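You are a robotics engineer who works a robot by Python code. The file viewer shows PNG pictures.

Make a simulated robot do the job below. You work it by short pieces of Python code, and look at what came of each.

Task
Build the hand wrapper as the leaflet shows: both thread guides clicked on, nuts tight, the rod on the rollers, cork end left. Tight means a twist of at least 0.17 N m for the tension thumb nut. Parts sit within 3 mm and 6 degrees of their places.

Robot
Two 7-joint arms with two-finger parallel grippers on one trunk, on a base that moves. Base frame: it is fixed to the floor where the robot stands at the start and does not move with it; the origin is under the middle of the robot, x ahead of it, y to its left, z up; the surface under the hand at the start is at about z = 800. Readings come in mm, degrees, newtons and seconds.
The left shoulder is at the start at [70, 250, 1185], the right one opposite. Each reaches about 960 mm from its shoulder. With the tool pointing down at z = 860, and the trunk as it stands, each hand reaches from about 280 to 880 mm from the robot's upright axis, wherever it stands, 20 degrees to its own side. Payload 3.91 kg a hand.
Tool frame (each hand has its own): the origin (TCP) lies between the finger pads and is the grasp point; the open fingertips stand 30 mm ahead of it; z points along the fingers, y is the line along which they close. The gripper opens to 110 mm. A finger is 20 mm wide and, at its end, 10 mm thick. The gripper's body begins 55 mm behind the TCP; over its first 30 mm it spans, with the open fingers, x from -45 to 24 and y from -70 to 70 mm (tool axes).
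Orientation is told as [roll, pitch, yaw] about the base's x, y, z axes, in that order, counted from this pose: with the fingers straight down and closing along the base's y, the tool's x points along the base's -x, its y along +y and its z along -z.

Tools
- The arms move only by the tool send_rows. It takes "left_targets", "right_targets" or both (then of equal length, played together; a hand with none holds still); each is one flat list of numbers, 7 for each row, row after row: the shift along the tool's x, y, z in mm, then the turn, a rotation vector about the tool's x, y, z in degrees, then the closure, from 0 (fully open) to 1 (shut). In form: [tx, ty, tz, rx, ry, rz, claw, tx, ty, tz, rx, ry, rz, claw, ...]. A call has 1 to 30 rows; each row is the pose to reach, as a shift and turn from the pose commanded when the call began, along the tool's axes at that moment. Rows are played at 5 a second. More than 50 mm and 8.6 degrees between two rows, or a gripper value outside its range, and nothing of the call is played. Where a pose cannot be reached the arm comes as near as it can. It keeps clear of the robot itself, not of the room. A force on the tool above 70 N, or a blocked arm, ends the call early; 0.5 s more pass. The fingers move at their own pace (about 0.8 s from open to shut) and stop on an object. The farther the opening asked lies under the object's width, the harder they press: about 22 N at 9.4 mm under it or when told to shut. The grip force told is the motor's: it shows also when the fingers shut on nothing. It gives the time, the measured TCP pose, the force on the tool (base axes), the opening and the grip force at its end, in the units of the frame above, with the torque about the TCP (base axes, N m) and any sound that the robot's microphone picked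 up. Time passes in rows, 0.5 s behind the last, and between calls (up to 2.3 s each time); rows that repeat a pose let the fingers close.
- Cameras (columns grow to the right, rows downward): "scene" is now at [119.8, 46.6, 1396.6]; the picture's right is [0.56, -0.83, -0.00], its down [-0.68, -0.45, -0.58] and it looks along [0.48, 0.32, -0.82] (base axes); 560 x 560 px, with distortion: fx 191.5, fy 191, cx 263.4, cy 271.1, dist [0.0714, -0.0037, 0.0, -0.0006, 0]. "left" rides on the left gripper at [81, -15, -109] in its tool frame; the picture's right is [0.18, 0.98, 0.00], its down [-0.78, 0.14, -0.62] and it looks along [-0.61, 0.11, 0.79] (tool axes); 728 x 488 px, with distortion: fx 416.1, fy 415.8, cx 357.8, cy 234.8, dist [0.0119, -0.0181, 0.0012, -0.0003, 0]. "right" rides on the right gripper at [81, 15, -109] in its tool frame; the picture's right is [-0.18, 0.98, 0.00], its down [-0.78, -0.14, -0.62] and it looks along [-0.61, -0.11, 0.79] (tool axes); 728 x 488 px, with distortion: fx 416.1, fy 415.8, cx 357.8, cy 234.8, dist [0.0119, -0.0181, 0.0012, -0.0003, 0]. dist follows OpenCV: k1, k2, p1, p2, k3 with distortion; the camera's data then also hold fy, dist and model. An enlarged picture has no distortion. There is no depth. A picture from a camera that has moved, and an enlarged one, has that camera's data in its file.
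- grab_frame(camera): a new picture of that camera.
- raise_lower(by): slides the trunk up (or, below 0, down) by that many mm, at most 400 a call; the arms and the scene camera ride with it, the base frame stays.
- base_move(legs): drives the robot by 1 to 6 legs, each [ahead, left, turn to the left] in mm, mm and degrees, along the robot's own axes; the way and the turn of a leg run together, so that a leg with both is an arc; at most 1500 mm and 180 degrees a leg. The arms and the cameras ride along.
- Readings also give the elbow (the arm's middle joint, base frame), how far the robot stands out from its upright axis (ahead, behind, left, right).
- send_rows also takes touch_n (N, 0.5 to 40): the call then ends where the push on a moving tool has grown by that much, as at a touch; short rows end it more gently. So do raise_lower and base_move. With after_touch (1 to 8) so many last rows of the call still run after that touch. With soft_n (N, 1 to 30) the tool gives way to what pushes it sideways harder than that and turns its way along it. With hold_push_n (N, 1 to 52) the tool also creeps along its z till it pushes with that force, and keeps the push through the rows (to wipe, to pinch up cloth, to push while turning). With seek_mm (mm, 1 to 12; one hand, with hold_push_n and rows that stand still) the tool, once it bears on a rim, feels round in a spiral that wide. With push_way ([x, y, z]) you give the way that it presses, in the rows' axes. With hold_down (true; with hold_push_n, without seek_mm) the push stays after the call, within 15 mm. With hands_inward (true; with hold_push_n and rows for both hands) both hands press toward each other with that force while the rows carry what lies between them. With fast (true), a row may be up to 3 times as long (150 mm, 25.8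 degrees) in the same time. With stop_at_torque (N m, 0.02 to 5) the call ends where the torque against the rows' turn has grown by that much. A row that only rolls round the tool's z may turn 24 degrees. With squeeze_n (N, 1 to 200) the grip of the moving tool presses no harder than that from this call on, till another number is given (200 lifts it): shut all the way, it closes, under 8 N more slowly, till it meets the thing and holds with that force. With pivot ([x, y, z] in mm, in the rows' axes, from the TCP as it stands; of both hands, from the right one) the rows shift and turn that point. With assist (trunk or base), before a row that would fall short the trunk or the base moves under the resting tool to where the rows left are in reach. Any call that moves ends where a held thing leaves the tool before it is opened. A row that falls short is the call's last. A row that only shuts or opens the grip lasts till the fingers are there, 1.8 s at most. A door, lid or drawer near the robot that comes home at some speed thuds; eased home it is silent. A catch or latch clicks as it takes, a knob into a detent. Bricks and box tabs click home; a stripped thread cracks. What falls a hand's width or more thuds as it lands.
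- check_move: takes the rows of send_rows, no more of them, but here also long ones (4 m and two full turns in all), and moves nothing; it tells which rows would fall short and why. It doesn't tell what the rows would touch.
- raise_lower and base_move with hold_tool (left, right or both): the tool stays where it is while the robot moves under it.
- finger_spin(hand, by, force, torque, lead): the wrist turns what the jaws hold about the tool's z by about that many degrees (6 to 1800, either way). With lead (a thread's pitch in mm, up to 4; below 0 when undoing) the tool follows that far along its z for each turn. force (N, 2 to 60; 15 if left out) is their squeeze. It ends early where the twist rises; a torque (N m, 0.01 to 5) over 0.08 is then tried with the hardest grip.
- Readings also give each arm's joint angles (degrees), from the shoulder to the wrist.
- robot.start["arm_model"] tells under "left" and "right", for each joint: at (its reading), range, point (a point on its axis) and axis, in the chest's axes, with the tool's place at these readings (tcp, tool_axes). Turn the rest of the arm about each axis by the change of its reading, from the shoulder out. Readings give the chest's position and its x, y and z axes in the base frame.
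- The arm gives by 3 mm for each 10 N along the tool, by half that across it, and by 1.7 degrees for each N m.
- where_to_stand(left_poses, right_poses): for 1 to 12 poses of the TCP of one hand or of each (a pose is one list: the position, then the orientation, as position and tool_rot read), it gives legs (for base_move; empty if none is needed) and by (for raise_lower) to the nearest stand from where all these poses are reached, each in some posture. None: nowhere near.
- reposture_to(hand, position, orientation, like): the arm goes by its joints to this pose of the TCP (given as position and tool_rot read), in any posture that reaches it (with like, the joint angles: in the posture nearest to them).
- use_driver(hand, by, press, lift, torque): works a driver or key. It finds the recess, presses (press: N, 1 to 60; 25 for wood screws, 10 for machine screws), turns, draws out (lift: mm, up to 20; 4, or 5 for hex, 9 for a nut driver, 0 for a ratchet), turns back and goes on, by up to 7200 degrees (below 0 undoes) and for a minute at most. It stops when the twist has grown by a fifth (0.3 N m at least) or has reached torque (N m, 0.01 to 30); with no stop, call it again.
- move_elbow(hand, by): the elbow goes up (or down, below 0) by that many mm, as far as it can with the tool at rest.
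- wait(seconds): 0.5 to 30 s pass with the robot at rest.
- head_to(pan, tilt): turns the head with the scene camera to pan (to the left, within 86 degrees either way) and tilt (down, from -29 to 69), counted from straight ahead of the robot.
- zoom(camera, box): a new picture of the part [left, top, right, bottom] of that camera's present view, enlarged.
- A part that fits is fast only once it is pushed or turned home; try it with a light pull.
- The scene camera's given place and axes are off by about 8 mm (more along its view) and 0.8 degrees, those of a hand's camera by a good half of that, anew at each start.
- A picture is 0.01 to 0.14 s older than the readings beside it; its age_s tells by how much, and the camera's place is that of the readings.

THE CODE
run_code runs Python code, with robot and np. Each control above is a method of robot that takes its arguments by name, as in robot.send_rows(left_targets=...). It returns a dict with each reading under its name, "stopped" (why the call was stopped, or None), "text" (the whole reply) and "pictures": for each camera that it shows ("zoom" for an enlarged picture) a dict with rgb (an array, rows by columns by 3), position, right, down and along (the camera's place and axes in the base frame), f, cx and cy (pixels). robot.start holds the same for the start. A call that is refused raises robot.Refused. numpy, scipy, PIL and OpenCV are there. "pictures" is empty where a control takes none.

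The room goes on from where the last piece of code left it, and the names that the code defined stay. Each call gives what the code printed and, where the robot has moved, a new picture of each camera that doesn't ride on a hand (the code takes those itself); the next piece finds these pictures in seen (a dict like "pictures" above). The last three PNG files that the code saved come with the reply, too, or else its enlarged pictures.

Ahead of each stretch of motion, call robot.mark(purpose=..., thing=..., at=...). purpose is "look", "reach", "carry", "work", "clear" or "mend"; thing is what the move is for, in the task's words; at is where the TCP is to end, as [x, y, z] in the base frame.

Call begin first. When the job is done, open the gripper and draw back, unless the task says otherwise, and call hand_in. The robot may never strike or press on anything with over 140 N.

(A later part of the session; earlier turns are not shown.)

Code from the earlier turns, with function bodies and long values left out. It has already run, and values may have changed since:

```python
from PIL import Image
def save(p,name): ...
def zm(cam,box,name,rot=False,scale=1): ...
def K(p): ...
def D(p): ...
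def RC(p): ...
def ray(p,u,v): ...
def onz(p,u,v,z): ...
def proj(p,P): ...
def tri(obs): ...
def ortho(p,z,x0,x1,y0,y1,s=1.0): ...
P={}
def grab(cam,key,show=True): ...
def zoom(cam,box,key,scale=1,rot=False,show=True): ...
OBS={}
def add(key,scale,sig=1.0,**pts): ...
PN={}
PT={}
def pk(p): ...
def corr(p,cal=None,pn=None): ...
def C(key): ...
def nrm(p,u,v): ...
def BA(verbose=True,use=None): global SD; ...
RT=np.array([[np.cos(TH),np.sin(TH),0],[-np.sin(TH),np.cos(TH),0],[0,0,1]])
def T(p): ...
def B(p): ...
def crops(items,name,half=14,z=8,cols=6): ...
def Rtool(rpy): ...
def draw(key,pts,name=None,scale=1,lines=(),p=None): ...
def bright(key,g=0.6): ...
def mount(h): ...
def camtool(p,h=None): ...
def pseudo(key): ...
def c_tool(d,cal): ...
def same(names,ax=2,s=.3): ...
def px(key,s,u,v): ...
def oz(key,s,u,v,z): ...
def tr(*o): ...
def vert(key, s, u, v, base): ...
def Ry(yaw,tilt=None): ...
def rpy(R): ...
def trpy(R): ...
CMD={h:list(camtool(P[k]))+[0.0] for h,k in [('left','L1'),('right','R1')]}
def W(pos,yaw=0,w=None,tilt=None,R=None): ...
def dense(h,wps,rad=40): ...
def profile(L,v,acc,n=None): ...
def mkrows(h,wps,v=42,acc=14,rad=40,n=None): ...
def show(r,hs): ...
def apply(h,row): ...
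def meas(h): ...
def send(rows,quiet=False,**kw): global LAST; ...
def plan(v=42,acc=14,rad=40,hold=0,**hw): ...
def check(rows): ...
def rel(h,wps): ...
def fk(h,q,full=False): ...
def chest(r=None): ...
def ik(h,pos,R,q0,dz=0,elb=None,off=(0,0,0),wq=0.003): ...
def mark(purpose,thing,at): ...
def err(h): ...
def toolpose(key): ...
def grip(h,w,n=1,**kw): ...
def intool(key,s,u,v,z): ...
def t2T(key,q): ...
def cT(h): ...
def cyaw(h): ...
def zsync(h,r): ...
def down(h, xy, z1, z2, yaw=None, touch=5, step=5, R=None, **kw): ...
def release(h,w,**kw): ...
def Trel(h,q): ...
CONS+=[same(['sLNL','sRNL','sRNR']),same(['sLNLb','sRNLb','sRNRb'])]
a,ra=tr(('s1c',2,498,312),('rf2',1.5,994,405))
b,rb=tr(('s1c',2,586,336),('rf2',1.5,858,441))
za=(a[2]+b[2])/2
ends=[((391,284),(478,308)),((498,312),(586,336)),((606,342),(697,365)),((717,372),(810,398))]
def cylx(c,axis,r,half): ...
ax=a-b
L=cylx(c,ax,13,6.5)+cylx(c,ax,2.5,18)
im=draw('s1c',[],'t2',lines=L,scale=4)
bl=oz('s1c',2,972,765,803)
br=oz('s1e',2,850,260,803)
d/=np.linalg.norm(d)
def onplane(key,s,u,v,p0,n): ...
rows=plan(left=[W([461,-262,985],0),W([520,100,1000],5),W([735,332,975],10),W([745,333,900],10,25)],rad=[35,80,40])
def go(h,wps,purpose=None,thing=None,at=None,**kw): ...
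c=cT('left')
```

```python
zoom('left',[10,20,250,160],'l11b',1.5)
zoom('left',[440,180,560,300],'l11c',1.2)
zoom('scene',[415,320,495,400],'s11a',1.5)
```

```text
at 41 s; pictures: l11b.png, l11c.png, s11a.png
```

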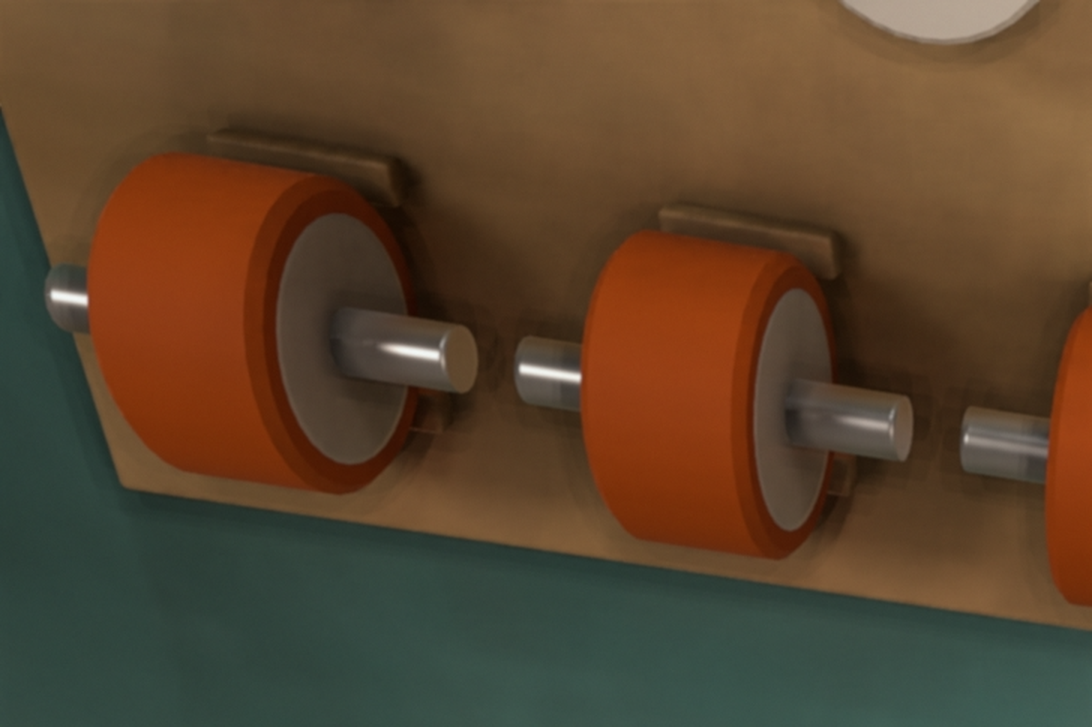

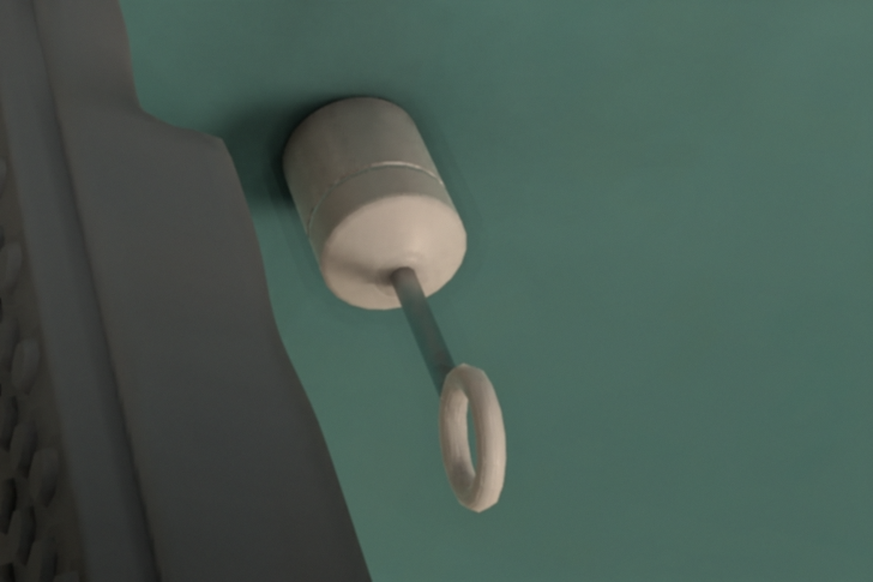

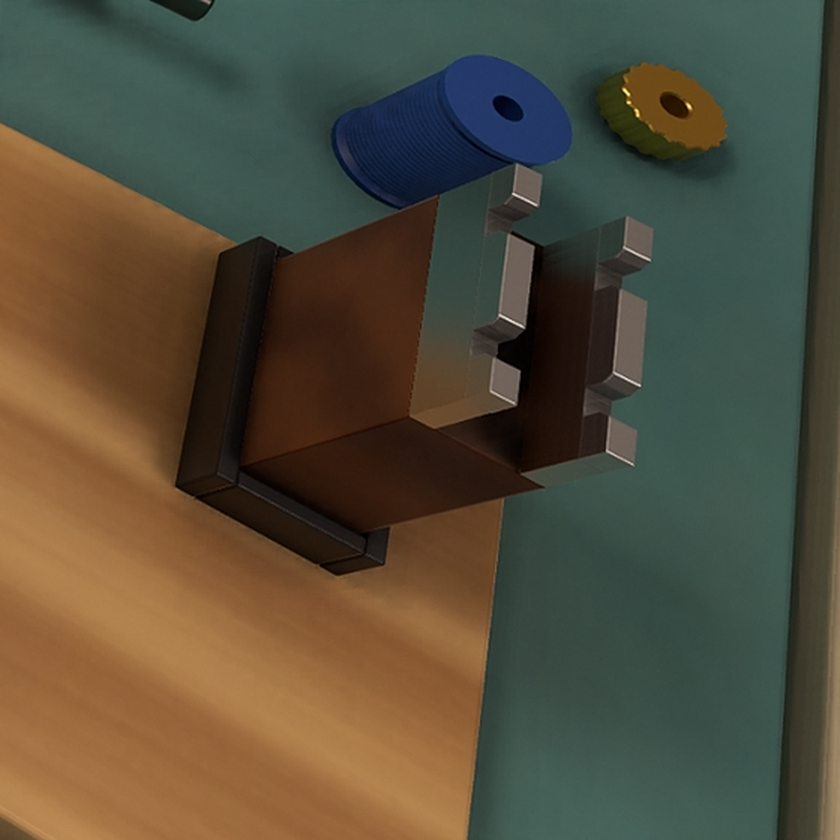

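```python
add('l11a',1.5,2,r1L=(674,452),r1R=(366,406),r2L=(311,396))
add('l11b',1.5,2,r4L=(460,359),r3L=(902,428),r3R=(526,370),r2R=(969,439),r4R=(62,297),trFR=(122,488))
add('l11c',1.2,2,gSr=(473,438),gSc=(402,274))
add('L11',1,0.5,w1=(347,7),red=(548,119))
add('s1c',2,1.2,r1L=(390,283),r1R=(479,309),r2L=(497,311),r2R=(587,336),r3L=(605,342),r3R=(697,365),r4L=(717,372),r4R=(810,398),gSr=(272,99),gSc=(268,158),gTr=(574,377),gTc=(535,578),trFR=(848,391))
add('rf2',1.5,1.5,r2R=(858,440),r2L=(992,405),r1R=(1019,399),gTr=(941,233),gTc=(768,69),w2=(842,306),w1=(1049,247))
del OBS[('R1','w1')],OBS[('R1','w2')]
add('L6',1,0.7,gSr=(68,231),gSc=(88,208))
CONS+=[same(['r1L','r1R','r2L','r2R','r3L','r3R','r4L','r4R'],s=.2)]
names=BA()
for i in '1234':
    p,q=T(PT['r'+i+'L']),T(PT['r'+i+'R']); d=p-q; print(i,(p+q)/2,np.linalg.norm(d).round(1),np.degrees(np.arctan2(-d[0],d[1])).round(1),SD['r'+i+'L'])
for n in ['trFR','gSr','gSc','gTr','gTc','w1','red']: print(n,T(PT[n]))
t,R=toolpose('L11'); print(T(t),trpy(R),PN[pk(P['L11'])]); print(R.T@((PT['r1L']+PT['r1R'])/2-t))
c=T((PT['r1L']+PT['r1R'])/2); ax=T(PT['r1L'])-T(PT['r1R'])
draw('l11a',[],'t1',lines=cylx(c,ax,14,6)+cylx(c,ax,3,17),scale=1.5);
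top=oz('s11a',1.5,489,392,915.3); print(top,vert('s11a',1.5,464,401,top),vert('s11a',1.5,410,417,top))
```

```text
scene [-0.14 -0.36  0.29 -2.5   8.31  0.32] -0.0 +- [0.1  0.11 0.08 1.19 1.14 1.26]
left [-0.15 -0.04  0.28  0.56  0.76 10.25] 0.0004 +- [0.09 0.07 0.06 0.43 0.64 1.  ]
right [ 0.02 -0.25 -0.34  5.62  1.04  1.35] 0.0002 +- [0.12 0.1  0.08 0.57 0.76 1.06]
rms 0.43 pose noise rms [0.03 0.04 0.02 0.2  0.25 0.11]
1 [747.57 332.9  822.35] 34.0 10.6 [0.7  0.72 1.3 ]
2 [754.78 293.46 822.33] 33.8 10.3 [0.71 0.66 1.3 ]
3 [762.   254.03 822.34] 33.9 10.5 [0.75 0.62 1.3 ]
4 [769.16 214.7  822.31] 34.1 10.2 [0.81 0.62 1.3 ]
trFR [799.7  192.14 807.59]
gSr [780.04 422.73 850.64]
gSc [779.8  422.28 825.12]
gTr [640.85 236.12 910.  ]
gTc [641.02 235.92 825.16]
w1 [704.32 314.75 821.54]
red [711.22 400.32 842.03]
[746.68 333.24 896.1 ] [0.3  0.12 9.86] [-0.02  0.01  0.03  0.19  0.25 -0.17]
[-0.98 -0.87 73.75]
[ 434.07 -251.29  915.3 ] (np.float64(908.2), np.float64(0.2)) (np.float64(892.8), np.float64(0.2))
at 41 s; pictures: t1.png
```

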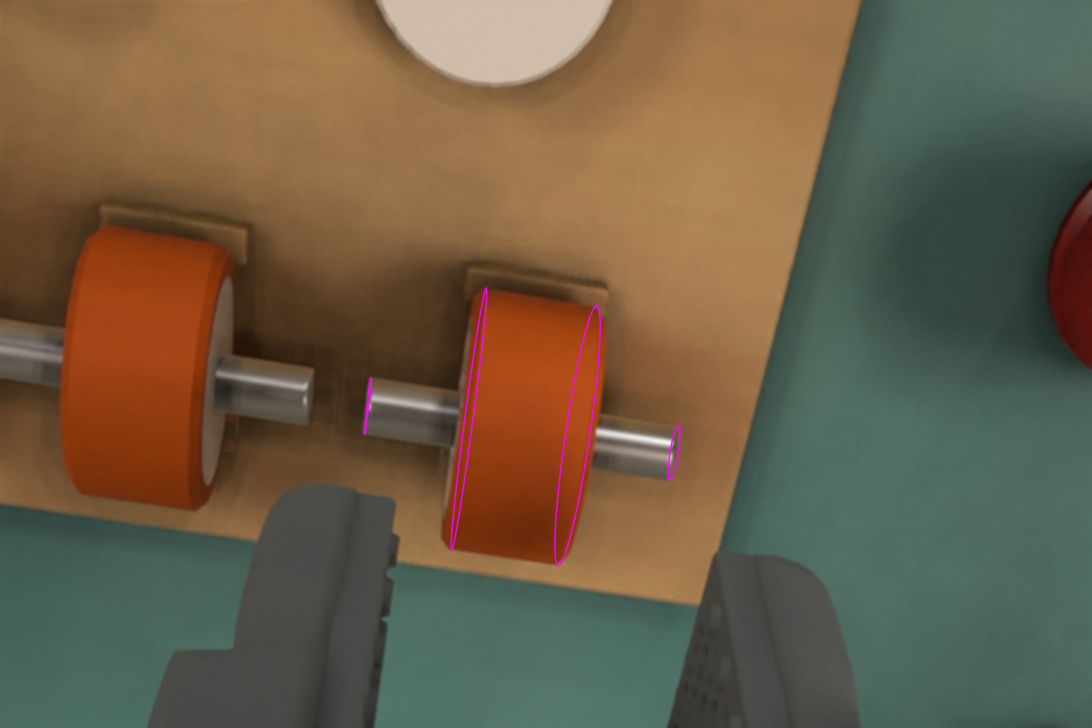

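```python
g=Trel('left',[-0.9,-0.87,38.5]); print(g)
r=go('left',[W(g,10.5)],v=15,acc=8)
r=grip('left',0)
grab('left','L12',False); zoom('left',[290,100,430,230],'l12a',1.5)
```

```text
[746.04 332.8  856.5 ]
left pos [744.2 334.2 856.5] rot [-0.2  0.  10.3] cmd [746.  332.8 856.5] F [-0.1 -0.9  0.3] M [ 0.02 -0.03  0.01] w 26.0 0.1 J [ 74  35 -79  60  78 -84  34] elb [ 395  464 1092]
t 42.1 stopped: None chest z 1181.8 {"left joints allow a turn about the tool's z of": [200.0, -140.0]}
  camTCP [745.7 331.1 858.3] [-0.08 -0.11 10.29]
left pos [744.5 333.9 856.2] rot [-0.2  0.  10.3] cmd [746.  332.8 856.5] F [-0.6  0.2 -0.3] M [ 0.01  0.01 -0.01] w 13.1 21.5 J [ 74  35 -79  60  78 -84  34] elb [ 397  466 1093]
t 42.6 stopped: None chest z 1181.8 {"left joints allow a turn about the tool's z of": [200.0, -140.0]}
  camTCP [746.  330.9 858.1] [-0.02 -0.06 10.29]
at 43 s; pictures: scene, l12a.png
```

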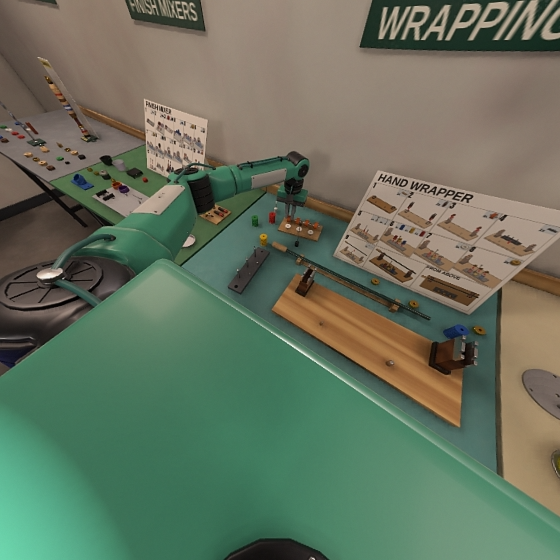

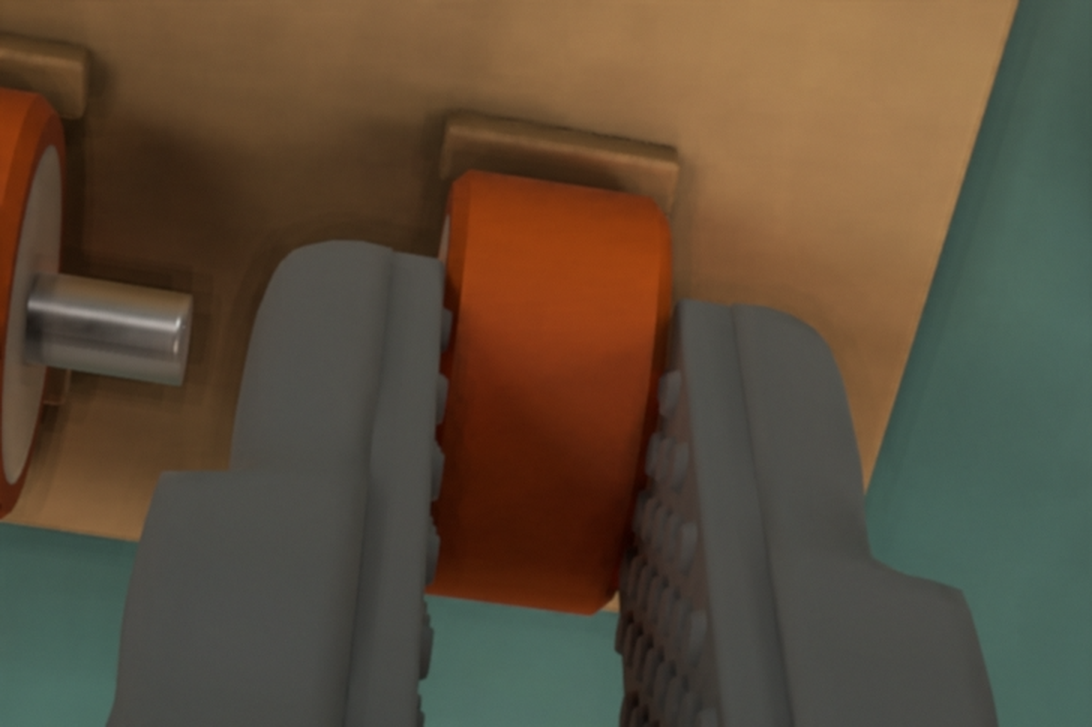

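```python
c=cT('left')
r=go('left',[W([c[0],c[1],992],10.5),W([478.5,116,1000],0),W([478.5,116,975],0)],'carry','roller',[479,116,947],rad=[50,20])
grab('left','L13'); zoom('left',[260,60,460,240],'l13a',1.5)
```

```text
left pos [477.7 117.  976.7] rot [0.1 0.2 0.1] cmd [478.5 116.  975. ] F [ 0.2  0.1 -0.6] M [ 0.    0.03 -0.02] w 13.1 22.1 J [ 79  37 -79 119  84 -98  81] elb [ 395  478 1120]
t 46.0 stopped: None chest z 1179.0 {"left joints allow a turn about the tool's z of": [250.0, -90.0]}
  camTCP [479.7 114.6 977.2] [ 0.09  0.2  -0.13]
at 46 s; pictures: scene, L13.png, l13a.png
```

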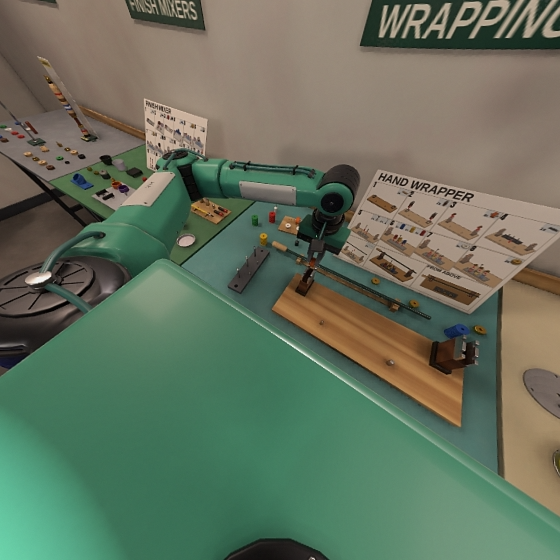

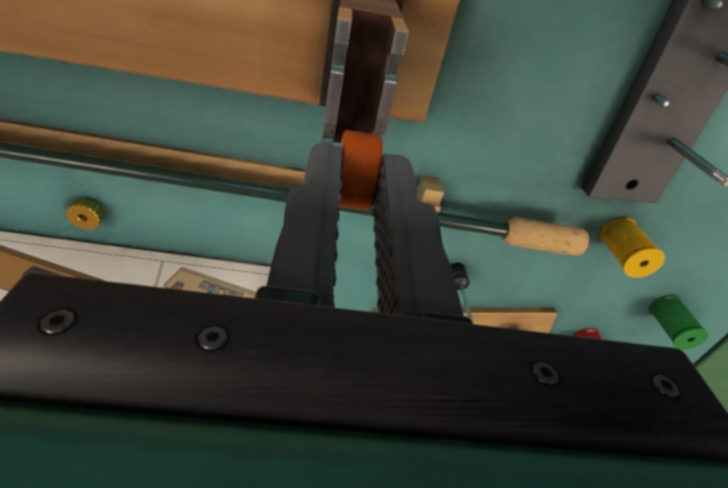

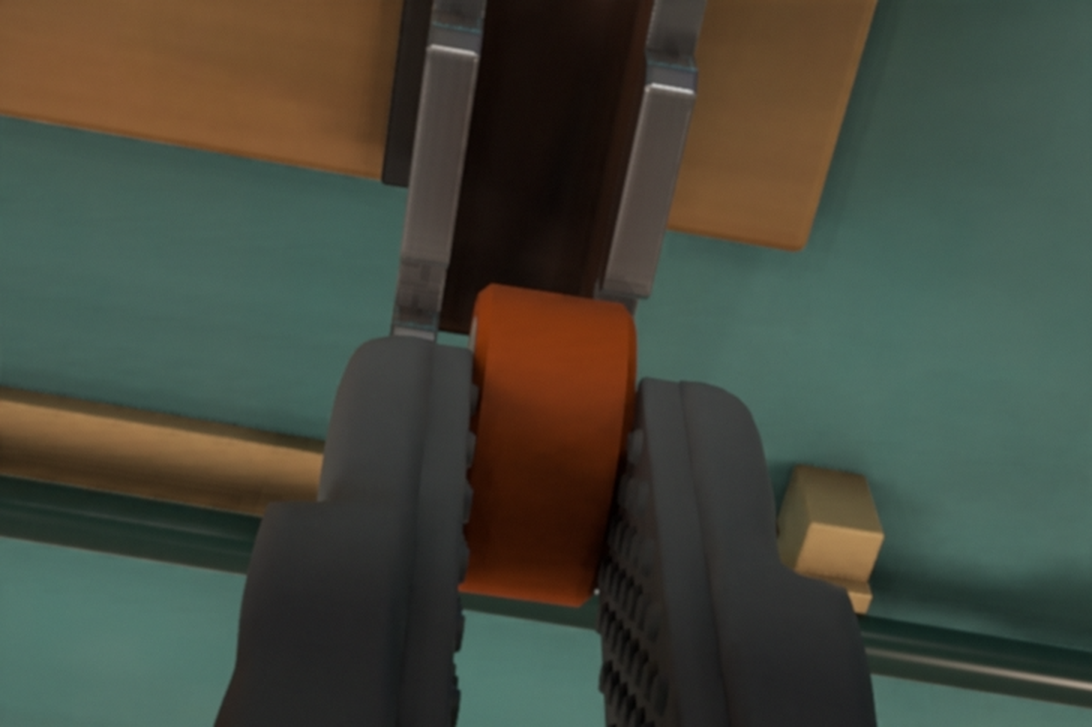

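```python
def toolray(key,s,u,v):
    p,uu,vv=px(key,s,u,v); t,R=toolpose(key); return R.T@(p['position']-t),R.T@ray(p,uu,vv)
def wheel(key,s,near,far,Rw=14):
    o,a=toolray(key,s,*near); o,b=toolray(key,s,*far)
    a=a[[0,2]]/np.linalg.norm(a[[0,2]]); b=b[[0,2]]/np.linalg.norm(b[[0,2]]); m=(a+b)/np.linalg.norm(a+b)
    h=np.arccos(a@b)/2; return o[[0,2]]+m*Rw/np.sin(h), (o[[0,2]]+m*(35.5-o[2])/m[1])[0]
print(wheel('l13a',1.5,(556,293),(523,600)),wheel('l12a',1.5,(560,184),(515,604)))
add('l13a',1.5,1.5,LmRn=(453,49),LmRf=(425,261),LmLn=(670,90),LmLf=(627,295),bFL=(805,252))
add('s10b',1.5,1.2,LmRn=(433,378),LmRf=(489,292),LmLn=(315,321),LmLf=(372,237))
add('s1d',2,1,bFL=(386,164))
add('s10b',1.5,1.2,bFL=(169,335),sLNLb=(136,687),sLNRb=(314,785))
add('L13',1,0.5,n1=(83,217),yel=(644,264),hS=(632,184),pinBC=(665,103),grn=(691,339))
CONS+=[same(['LmRn','LmRf','LmLn','LmLf'],s=.2)]
names=BA()
q=np.array([T(PT[n]) for n in ['LmRn','LmRf','LmLn','LmLf']]); print(q,q.mean(0))
t,R=toolpose('L13'); print(T(t),trpy(R),PN[pk(P['L13'])])
```

```text
(array([-1.72, 35.62]), np.float64(-1.648862421403635)) (array([-2.58, 37.24]), np.float64(-1.6112996613760515))
scene [-0.12 -0.41  0.29 -1.85  8.39  0.06] -0.0 +- [0.1  0.1  0.08 1.15 1.13 1.25]
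left [-0.15 -0.02  0.26  0.61  0.72 10.3 ] 0.0002 +- [0.09 0.07 0.05 0.43 0.64 0.99]
right [ 0.02 -0.24 -0.34  5.59  1.04  1.37] 0.0002 +- [0.12 0.1  0.08 0.57 0.76 1.06]
rms 0.48 pose noise rms [0.03 0.04 0.02 0.32 0.25 0.15]
[[454.29 104.28 915.86]
 [475.32 104.37 915.78]
 [454.41 125.18 915.81]
 [475.31 125.31 915.76]] [464.83 114.79 915.8 ]
[478.97 115.71 977.32] [ 0.11  0.22 -0.08] [ 0.02  0.05 -0.03  1.05 -0.3  -0.36]
at 46 s; pictures: none, as the robot has not moved
```

```python
c=cT('left')
r=down('left',c[:2]+[-0.2,-0.7],968,943.5,touch=3,yaw=0.2)
grab('left','L14',False); zoom('left',[260,40,460,220],'l14a',1.5)
```

```text
left pos [478.8 116.2 946.8] rot [0.1 0.2 0.1] cmd [478.3 115.3 943.5] F [-0.8  0.7 -0.7] M [-0.02  0.03  0.03] w 13.1 21.9 J [ 77  37 -81 119  81 -96  80] elb [ 393  475 1105]
t 48.2 stopped: stopped in row 7 (left hand): the force on the tool changed by as much as was asked; the commanded pose now lies on the row's line, as far along as the tool got chest z 1178.9 {"left joints allow a turn about the tool's z of": [250.0, -90.0], 'stopped in row 7 (left hand)': "the force on the tool changed by as much as was asked; the commanded pose now lies on the row's line, as far along as the tool got"}
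  camTCP [478.7 113.4 947.5] [ 0.09  0.27 -0.07]
at 48 s; pictures: scene, l14a.png
```

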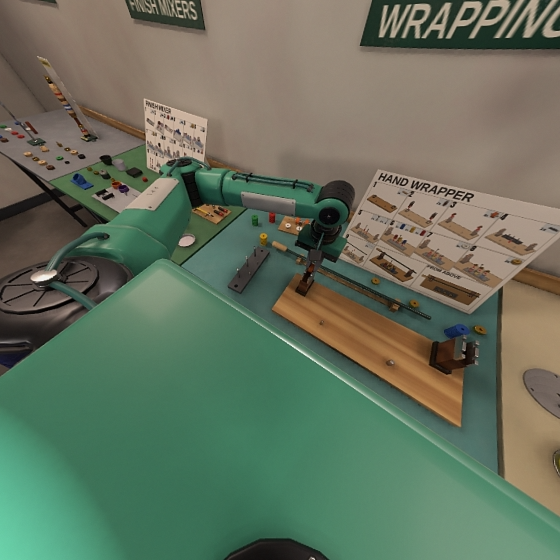

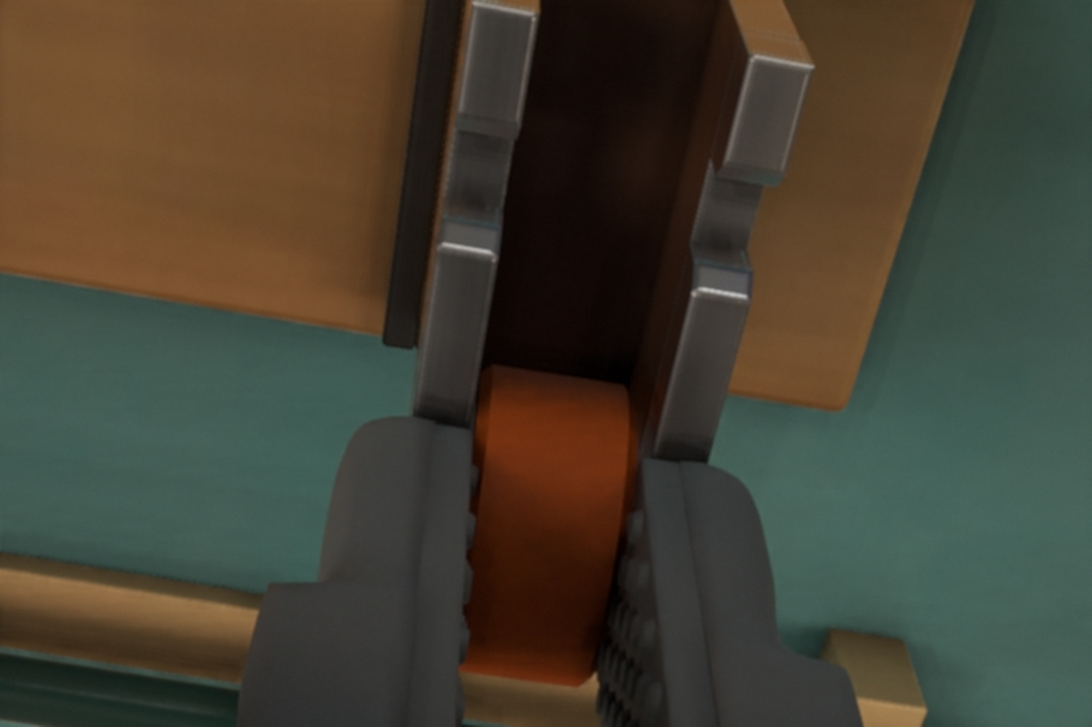

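```python
release('left',26,thing='roller')
c=cT('left')
r=go('left',[W([c[0],c[1],990],0),W([752,293.5,975],10.4),W([754.4,293.4,885],10.4)],'reach','roller',[755,293,857],rad=[25,50])
grab('left','L15',False); zoom('left',[260,40,460,220],'l15a',1.5)
zoom('scene',[290,250,335,295],'s15a',1.5)
```

```text
left pos [480.3 115.  946.1] rot [0.2 0.3 0.1] cmd [478.3 115.3 947. ] F [-0.6 -0.7  0.9] M [-0.03 -0.01 -0.01] w 26.1 0.0 J [ 76  37 -81 119  81 -96  80] elb [ 393  478 1106]
t 48.8 stopped: None chest z 1179.0 {"left joints allow a turn about the tool's z of": [250.0, -90.0]}
  camTCP [479.7 114.2 947. ] [ 0.26  0.16 -0.11]
left pos [753.1 291.9 882.5] rot [-0.   0.1 10.4] cmd [754.4 293.4 885. ] F [-0.2 -0.1 -0.4] M [-0.02 -0.   -0.05] w 26.1 0.1 J [ 76  32 -79  60  78 -87  37] elb [ 415  443 1102]
t 51.8 stopped: None chest z 1180.5 {"left joints allow a turn about the tool's z of": [210.0, -130.0]}
  camTCP [754.6 289.5 883.5] [-0.06  0.21 10.36]
at 52 s; pictures: scene, l15a.png, s15a.png
```

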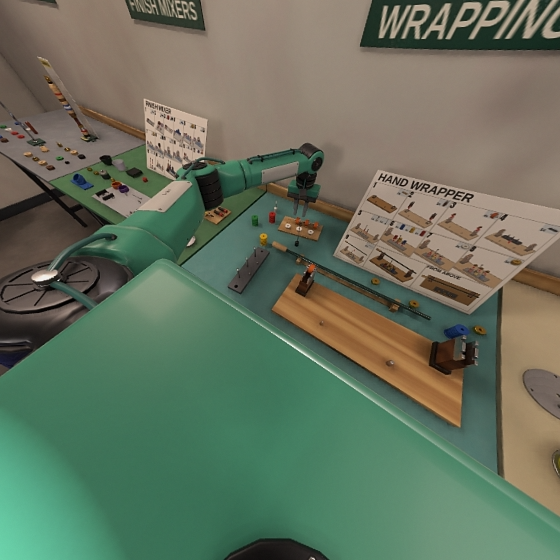

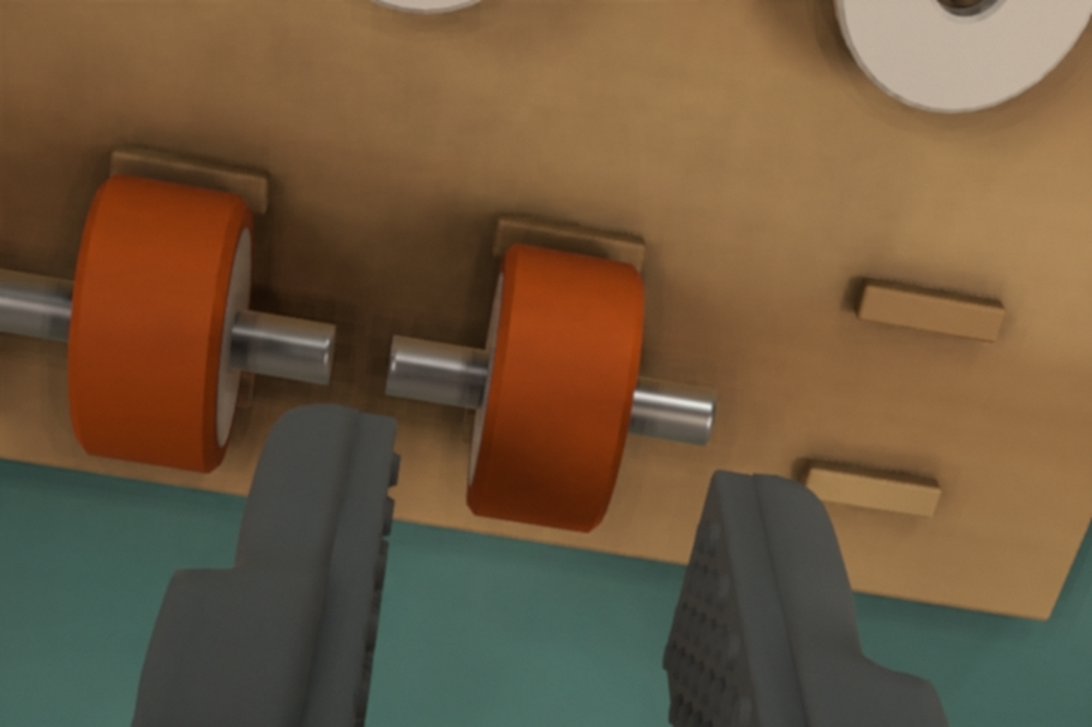

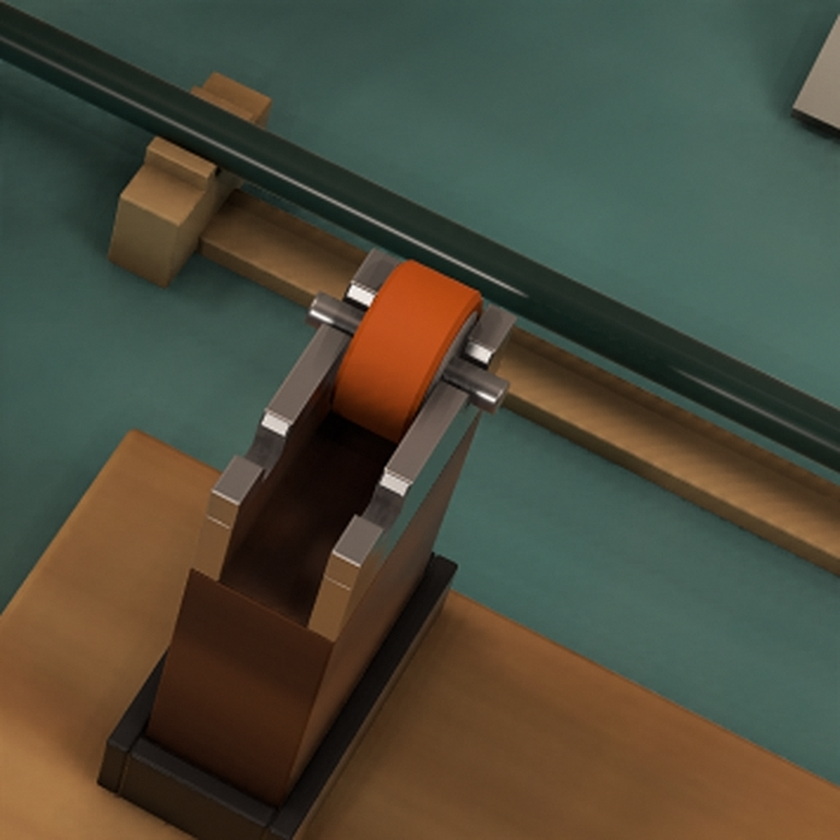

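```python
add('l15a',1.5,2,r2L=(712,421),r2R=(391,365),r3L=(331,355),trFL=(1048,619))
add('l11a',1.5,2,trFL=(700,605)); add('s1c',2,1,trFL=(383,266))
names=BA(False)
def resync(h,key):
    t,R=toolpose(key); print('resync by',T(t)-cT(h),'PN',PN.get(pk(P[key]))); CMD[h][0]=t.copy()
resync('left','L15')
t,R=toolpose('L15'); c=(PT['r2L']+PT['r2R'])/2; print(T(c),R.T@(c-t),trpy(R)); d=T(PT['r2L'])-T(PT['r2R']); print(np.degrees(np.arctan2(-d[0],d[1])))
```

```text
resync by [ 0.73 -2.68 -1.03] PN [-0.06  0.05  0.02  0.81  0.84  0.16]
[754.66 293.2  822.1 ] [-0.15  2.52 61.87] [-0.    0.16 10.38]
10.084517295118138
at 52 s; pictures: none, as the robot has not moved
```

```python
def pick_roller(c,yaw=10.3):
    r=go('left',[W([c[0],c[1],c[2]+35.3+12],yaw),W([c[0],c[1],c[2]+35.3],yaw)],v=15,acc=8,rad=8)
    r=grip('left',0)
    assert 12<r['left_grip_width']<15
pick_roller(T(c))
c=cT('left')
r=go('left',[W([c[0],c[1],992],10.3),W([449.4,114.8,1000],0.2),W([449.4,114.8,975],0.2)],'carry','roller',[449,115,947],rad=[50,20])
grab('left','L16'); zoom('left',[260,40,460,220],'l16a',1.5)
```

```text
left pos [753.9 296.4 857.8] rot [-0.   0.1 10.4] cmd [754.7 293.2 857.4] F [ 0.4 -0.2  0.3] M [ 0.   -0.04  0.03] w 26.1 0.1 J [ 74  31 -79  58  78 -85  36] elb [ 411  439 1091]
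t 52.7 stopped: None chest z 1180.5 {"left joints allow a turn about the tool's z of": [200.0, -140.0]}
  camTCP [755.7 293.4 860.2] [-0.09  0.17 10.31]
left pos [755.1 295.8 859.5] rot [ 0.1  0.2 10.4] cmd [754.7 293.2 857.4] F [-0.3  0.4 -1.1] M [ 0.02 -0.02  0.01] w 13.2 21.6 J [ 74  31 -79  58  77 -85  36] elb [ 411  439 1091]
t 53.3 stopped: None chest z 1180.5 {"left joints allow a turn about the tool's z of": [200.0, -140.0]}
  camTCP [755.9 293.3 858.8] [ 0.    0.18 10.41]
left pos [448.9 115.7 976.7] rot [ 0.1  0.  -0. ] cmd [449.4 114.8 975. ] F [ 0.4 -0.7 -0.5] M [-0.02 -0.   -0.01] w 13.2 21.7 J [ 78  38 -79 124  84 -99  85] elb [ 395  481 1114]
t 56.5 stopped: None chest z 1178.3 {"left joints allow a turn about the tool's z of": [250.0, -90.0]}
  camTCP [450.3 114.4 977.2] [ 0.15 -0.08  0.09]
at 57 s; pictures: scene, L16.png, l16a.png
```

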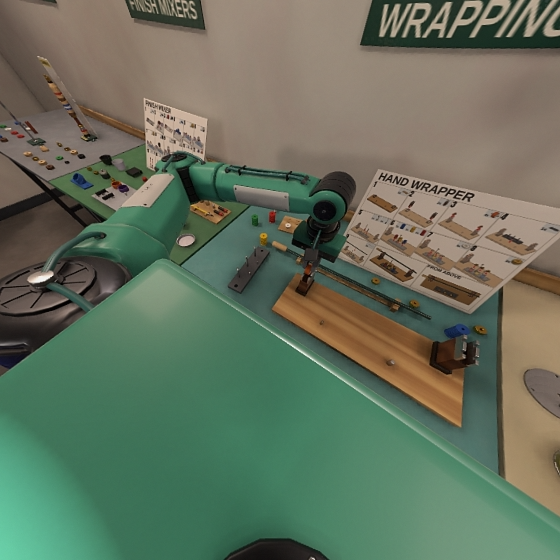

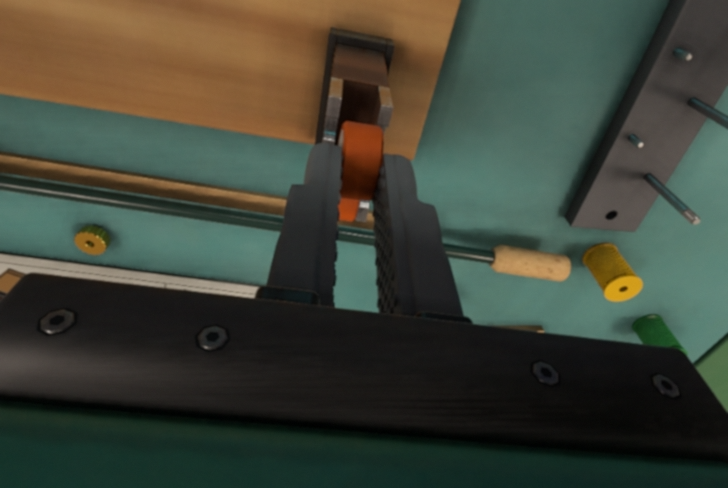

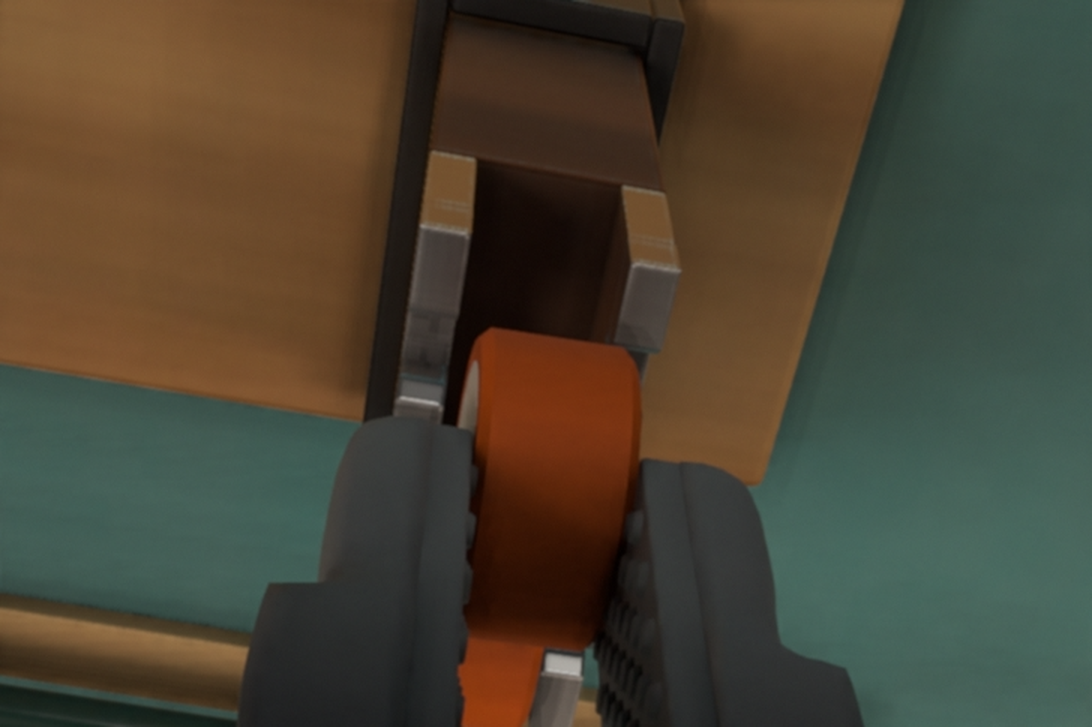

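```python
print(wheel('l16a',1.5,(557,337),(525,645)))
add('l16a',1.5,1.5,LmRn=(418,402),bFL=(763,486),LpRn=(446,228),LpLn=(656,266))
add('l14a',1.5,1.5,LmRn=(468,247),LmLn=(721,292),bFL=(846,411),LpRn=(505,7),LpLn=(782,61))
add('s15a',1.5,1.5,LmRn=(398,476),LmLn=(278,415),LpRn=(346,559),LpLn=(225,496),bFL=(132,429))
add('L16',1,0.5,n1=(91,243),yel=(623,289),hS=(611,215),pinBC=(640,144),pinAB=(687,57),stC=(696,220),sLNL=(394,42),sLNR=(330,32))
CONS+=[same(['LmRn','LpRn','LpLn'],s=.2)]
names=BA()
q=np.array([T(PT[n]) for n in ['LmRn','LmRf','LmLn','LmLf','LpRn','LpLn']]); print(q,q[:4].mean(0))
resync('left','L16'); print(cT('left'),trpy(toolpose('L16')[1]))
```

```text
(array([ 0.77, 37.89]), np.float64(2.032247834661902))
scene [-0.14 -0.44  0.3  -1.32  8.37  0.08] -0.0 +- [0.09 0.1  0.08 1.07 1.08 1.24]
left [-0.1  -0.02  0.28  0.69  0.92 10.44] 0.0003 +- [0.09 0.06 0.05 0.43 0.63 0.99]
right [ 0.07 -0.26 -0.34  5.62  1.14  1.56] 0.0002 +- [0.12 0.1  0.08 0.57 0.76 1.05]
rms 0.54 pose noise rms [0.03 0.04 0.03 0.34 0.36 0.16]
  out L16 sLNL [0.73 4.57]
[[454.52 104.1  915.2 ]
 [475.59 104.26 915.14]
 [454.62 125.15 915.19]
 [475.58 125.24 915.12]
 [436.1  104.14 915.14]
 [436.24 125.32 915.15]] [465.08 114.69 915.16]
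resync by [1.41 0.17 2.44] PN [ 0.04  0.01 -0.06  0.41  0.77  0.16]
[450.81 114.97 977.44] [ 0.11 -0.05  0.14]
at 57 s; pictures: none, as the robot has not moved
```

```python
del OBS[('L16','sLNL')]
c=cT('left')
r=down('left',c[:2]+[0.1,-0.3],970,945,touch=3,yaw=0.2)
grab('left','L17',False); zoom('left',[260,40,460,220],'l17a',1.2)
```

```text
left pos [450.  115.8 951.7] rot [ 0.1  0.  -0. ] cmd [450.9 114.7 945. ] F [-0.8  0.2  0.3] M [ 0.02 -0.03  0.01] w 13.2 22.2 J [ 76  38 -81 124  81 -96  84] elb [ 389  482 1106]
t 58.4 stopped: stopped in row 7 (left hand): the force on the tool changed by as much as was asked; the commanded pose now lies on the row's line, as far along as the tool got chest z 1181.2 {"left joints allow a turn about the tool's z of": [250.0, -90.0], 'stopped in row 7 (left hand)': "the force on the tool changed by as much as was asked; the commanded pose now lies on the row's line, as far along as the tool got"}
  camTCP [450.8 114.7 952.2] [0.1  0.02 0.08]
at 58 s; pictures: scene, l17a.png
```

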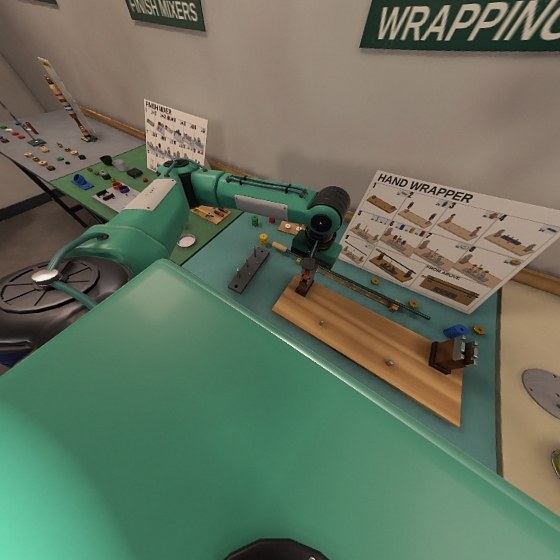

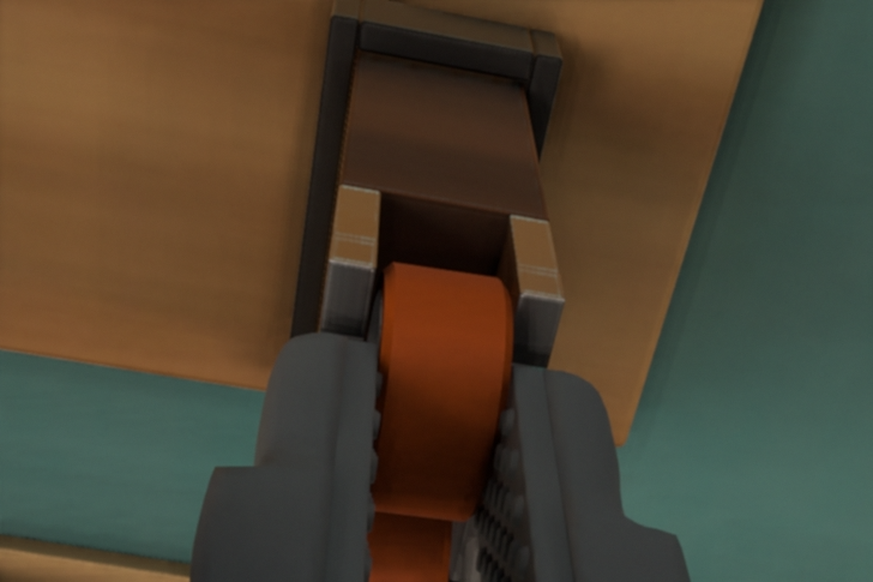

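```python
add('l17a',1.2,1.5,LpRn=(353,265),LpLn=(542,297),bFL=(624,445),sLNL=(563,59),sLNR=(331,15))
names=BA(False)
t,R=toolpose('L17'); print(T(t),PN[pk(P['L17'])])
w,_=wheel('l17a',1.2,(448,270),(420,516)); print(w,t2T('L17',[w[0],0,w[1]]))
for z in [36,37,38,39,40]:
    o,a=toolray('l17a',1.2,448,270); a=a[[0,2]]/np.linalg.norm(a[[0,2]]); n=np.array([-a[1],a[0]]); 
    x=o[0]+(14-(z-o[2])*n[1])/n[0]; print(z,x,t2T('L17',[x,0,z]))
print(T(PT['LpRn']),T(PT['LmRn']))
zoom('scene',[295,255,325,285],'s17a',1.5)
```

```text
[450.89 114.62 952.44] [-0.02  0.02  0.01 -0.13  0.18 -0.13]
[ 0.73 37.83] [450.15 114.71 914.6 ]
36 1.4966178856591625 [449.39 114.7  916.44]
37 1.080274456105343 [449.81 114.7  915.44]
38 0.6639310265515377 [450.22 114.71 914.44]
39 0.24758759699771815 [450.64 114.71 913.44]
40 -0.16875583255608717 [451.06 114.71 912.44]
[436.09 104.22 914.87] [454.54 104.11 914.93]
at 58 s; pictures: s17a.png
```

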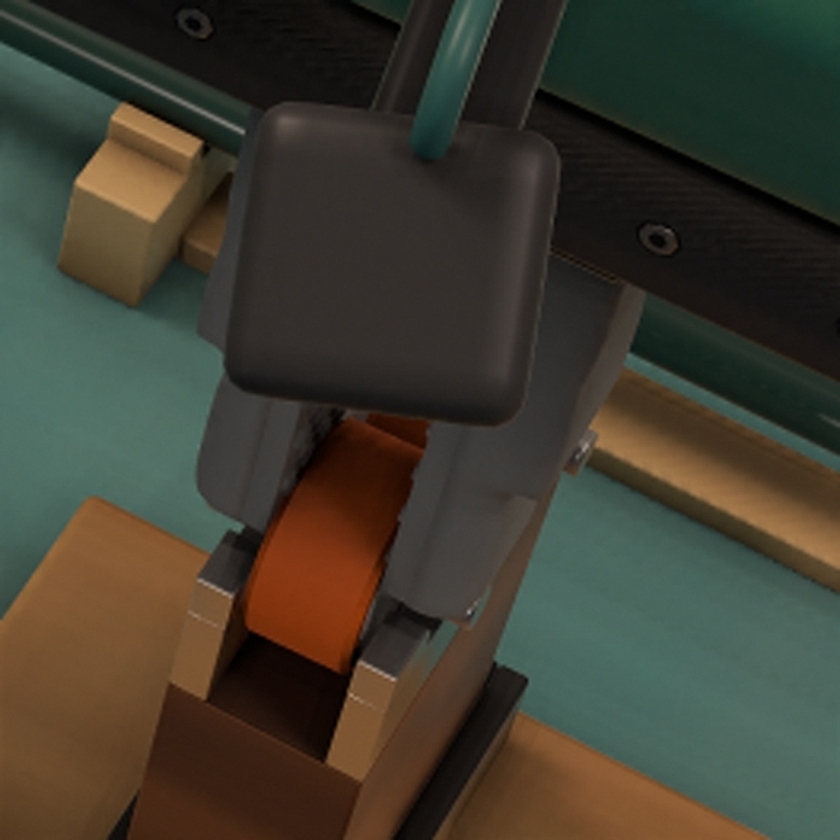

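```python
resync('left','L17')
c=cT('left')
r=down('left',c[:2]+[-0.7,0],c[2]-1,946,touch=4,step=3)
```

```text
resync by [-0.02 -0.05  0.67] PN [-0.02  0.02  0.01 -0.13  0.18 -0.13]
left pos [449.  116.8 950.1] rot [ 0.1  0.  -0. ] cmd [450.2 114.6 946. ] F [-0.8  1.  -0.2] M [-0.01  0.02  0.03] w 13.2 21.7 J [ 76  38 -81 124  80 -96  84] elb [ 388  484 1104]
t 59.7 stopped: stopped in row 3 (left hand): the force on the tool changed by as much as was asked; the commanded pose now lies on the row's line, as far along as the tool got chest z 1181.1 {"left joints allow a turn about the tool's z of": [250.0, -90.0], 'stopped in row 3 (left hand)': "the force on the tool changed by as much as was asked; the commanded pose now lies on the row's line, as far along as the tool got"}
  camTCP [450.2 114.5 949.3] [ 0.07 -0.05  0.06]
at 60 s; pictures: scene
```

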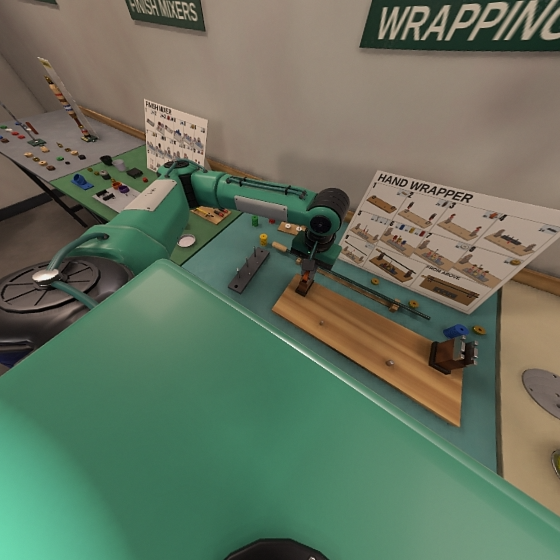

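```python
release('left',26,thing='roller')
c=cT('left')
r=go('left',[W([c[0],c[1],992],0),W([760,254,980],10.3),W([762,254,885],10.3)],'reach','roller',[762,254,857],rad=[25,45])
grab('left','L18',False); zoom('left',[260,40,460,220],'l18a',1.5)
zoom('scene',[290,250,335,295],'s18a',1.5)
```

```text
left pos [449.5 115.3 949.7] rot [ 0.2  0.  -0. ] cmd [450.2 114.6 949.3] F [ 1.3 -0.3 -0.3] M [-0.01 -0.02 -0.02] w 25.9 0.1 J [ 76  38 -81 124  80 -96  84] elb [ 390  479 1102]
t 60.3 stopped: None chest z 1181.2 {"left joints allow a turn about the tool's z of": [250.0, -90.0]}
  camTCP [450.1 115.2 949.1] [ 0.27 -0.04  0.11]
left pos [760.  256.5 884.1] rot [ 0.1  0.  10.3] cmd [762. 254. 885.] F [-0.1  0.3 -0.4] M [-0.02  0.03 -0.01] w 25.9 0.0 J [ 77  28 -79  58  78 -87  40] elb [ 424  423 1102]
t 63.3 stopped: None chest z 1179.9 {"left joints allow a turn about the tool's z of": [210.0, -130.0]}
  camTCP [761.  253.5 886.2] [ 0.05  0.   10.19]
at 63 s; pictures: scene, l18a.png, s18a.png
```

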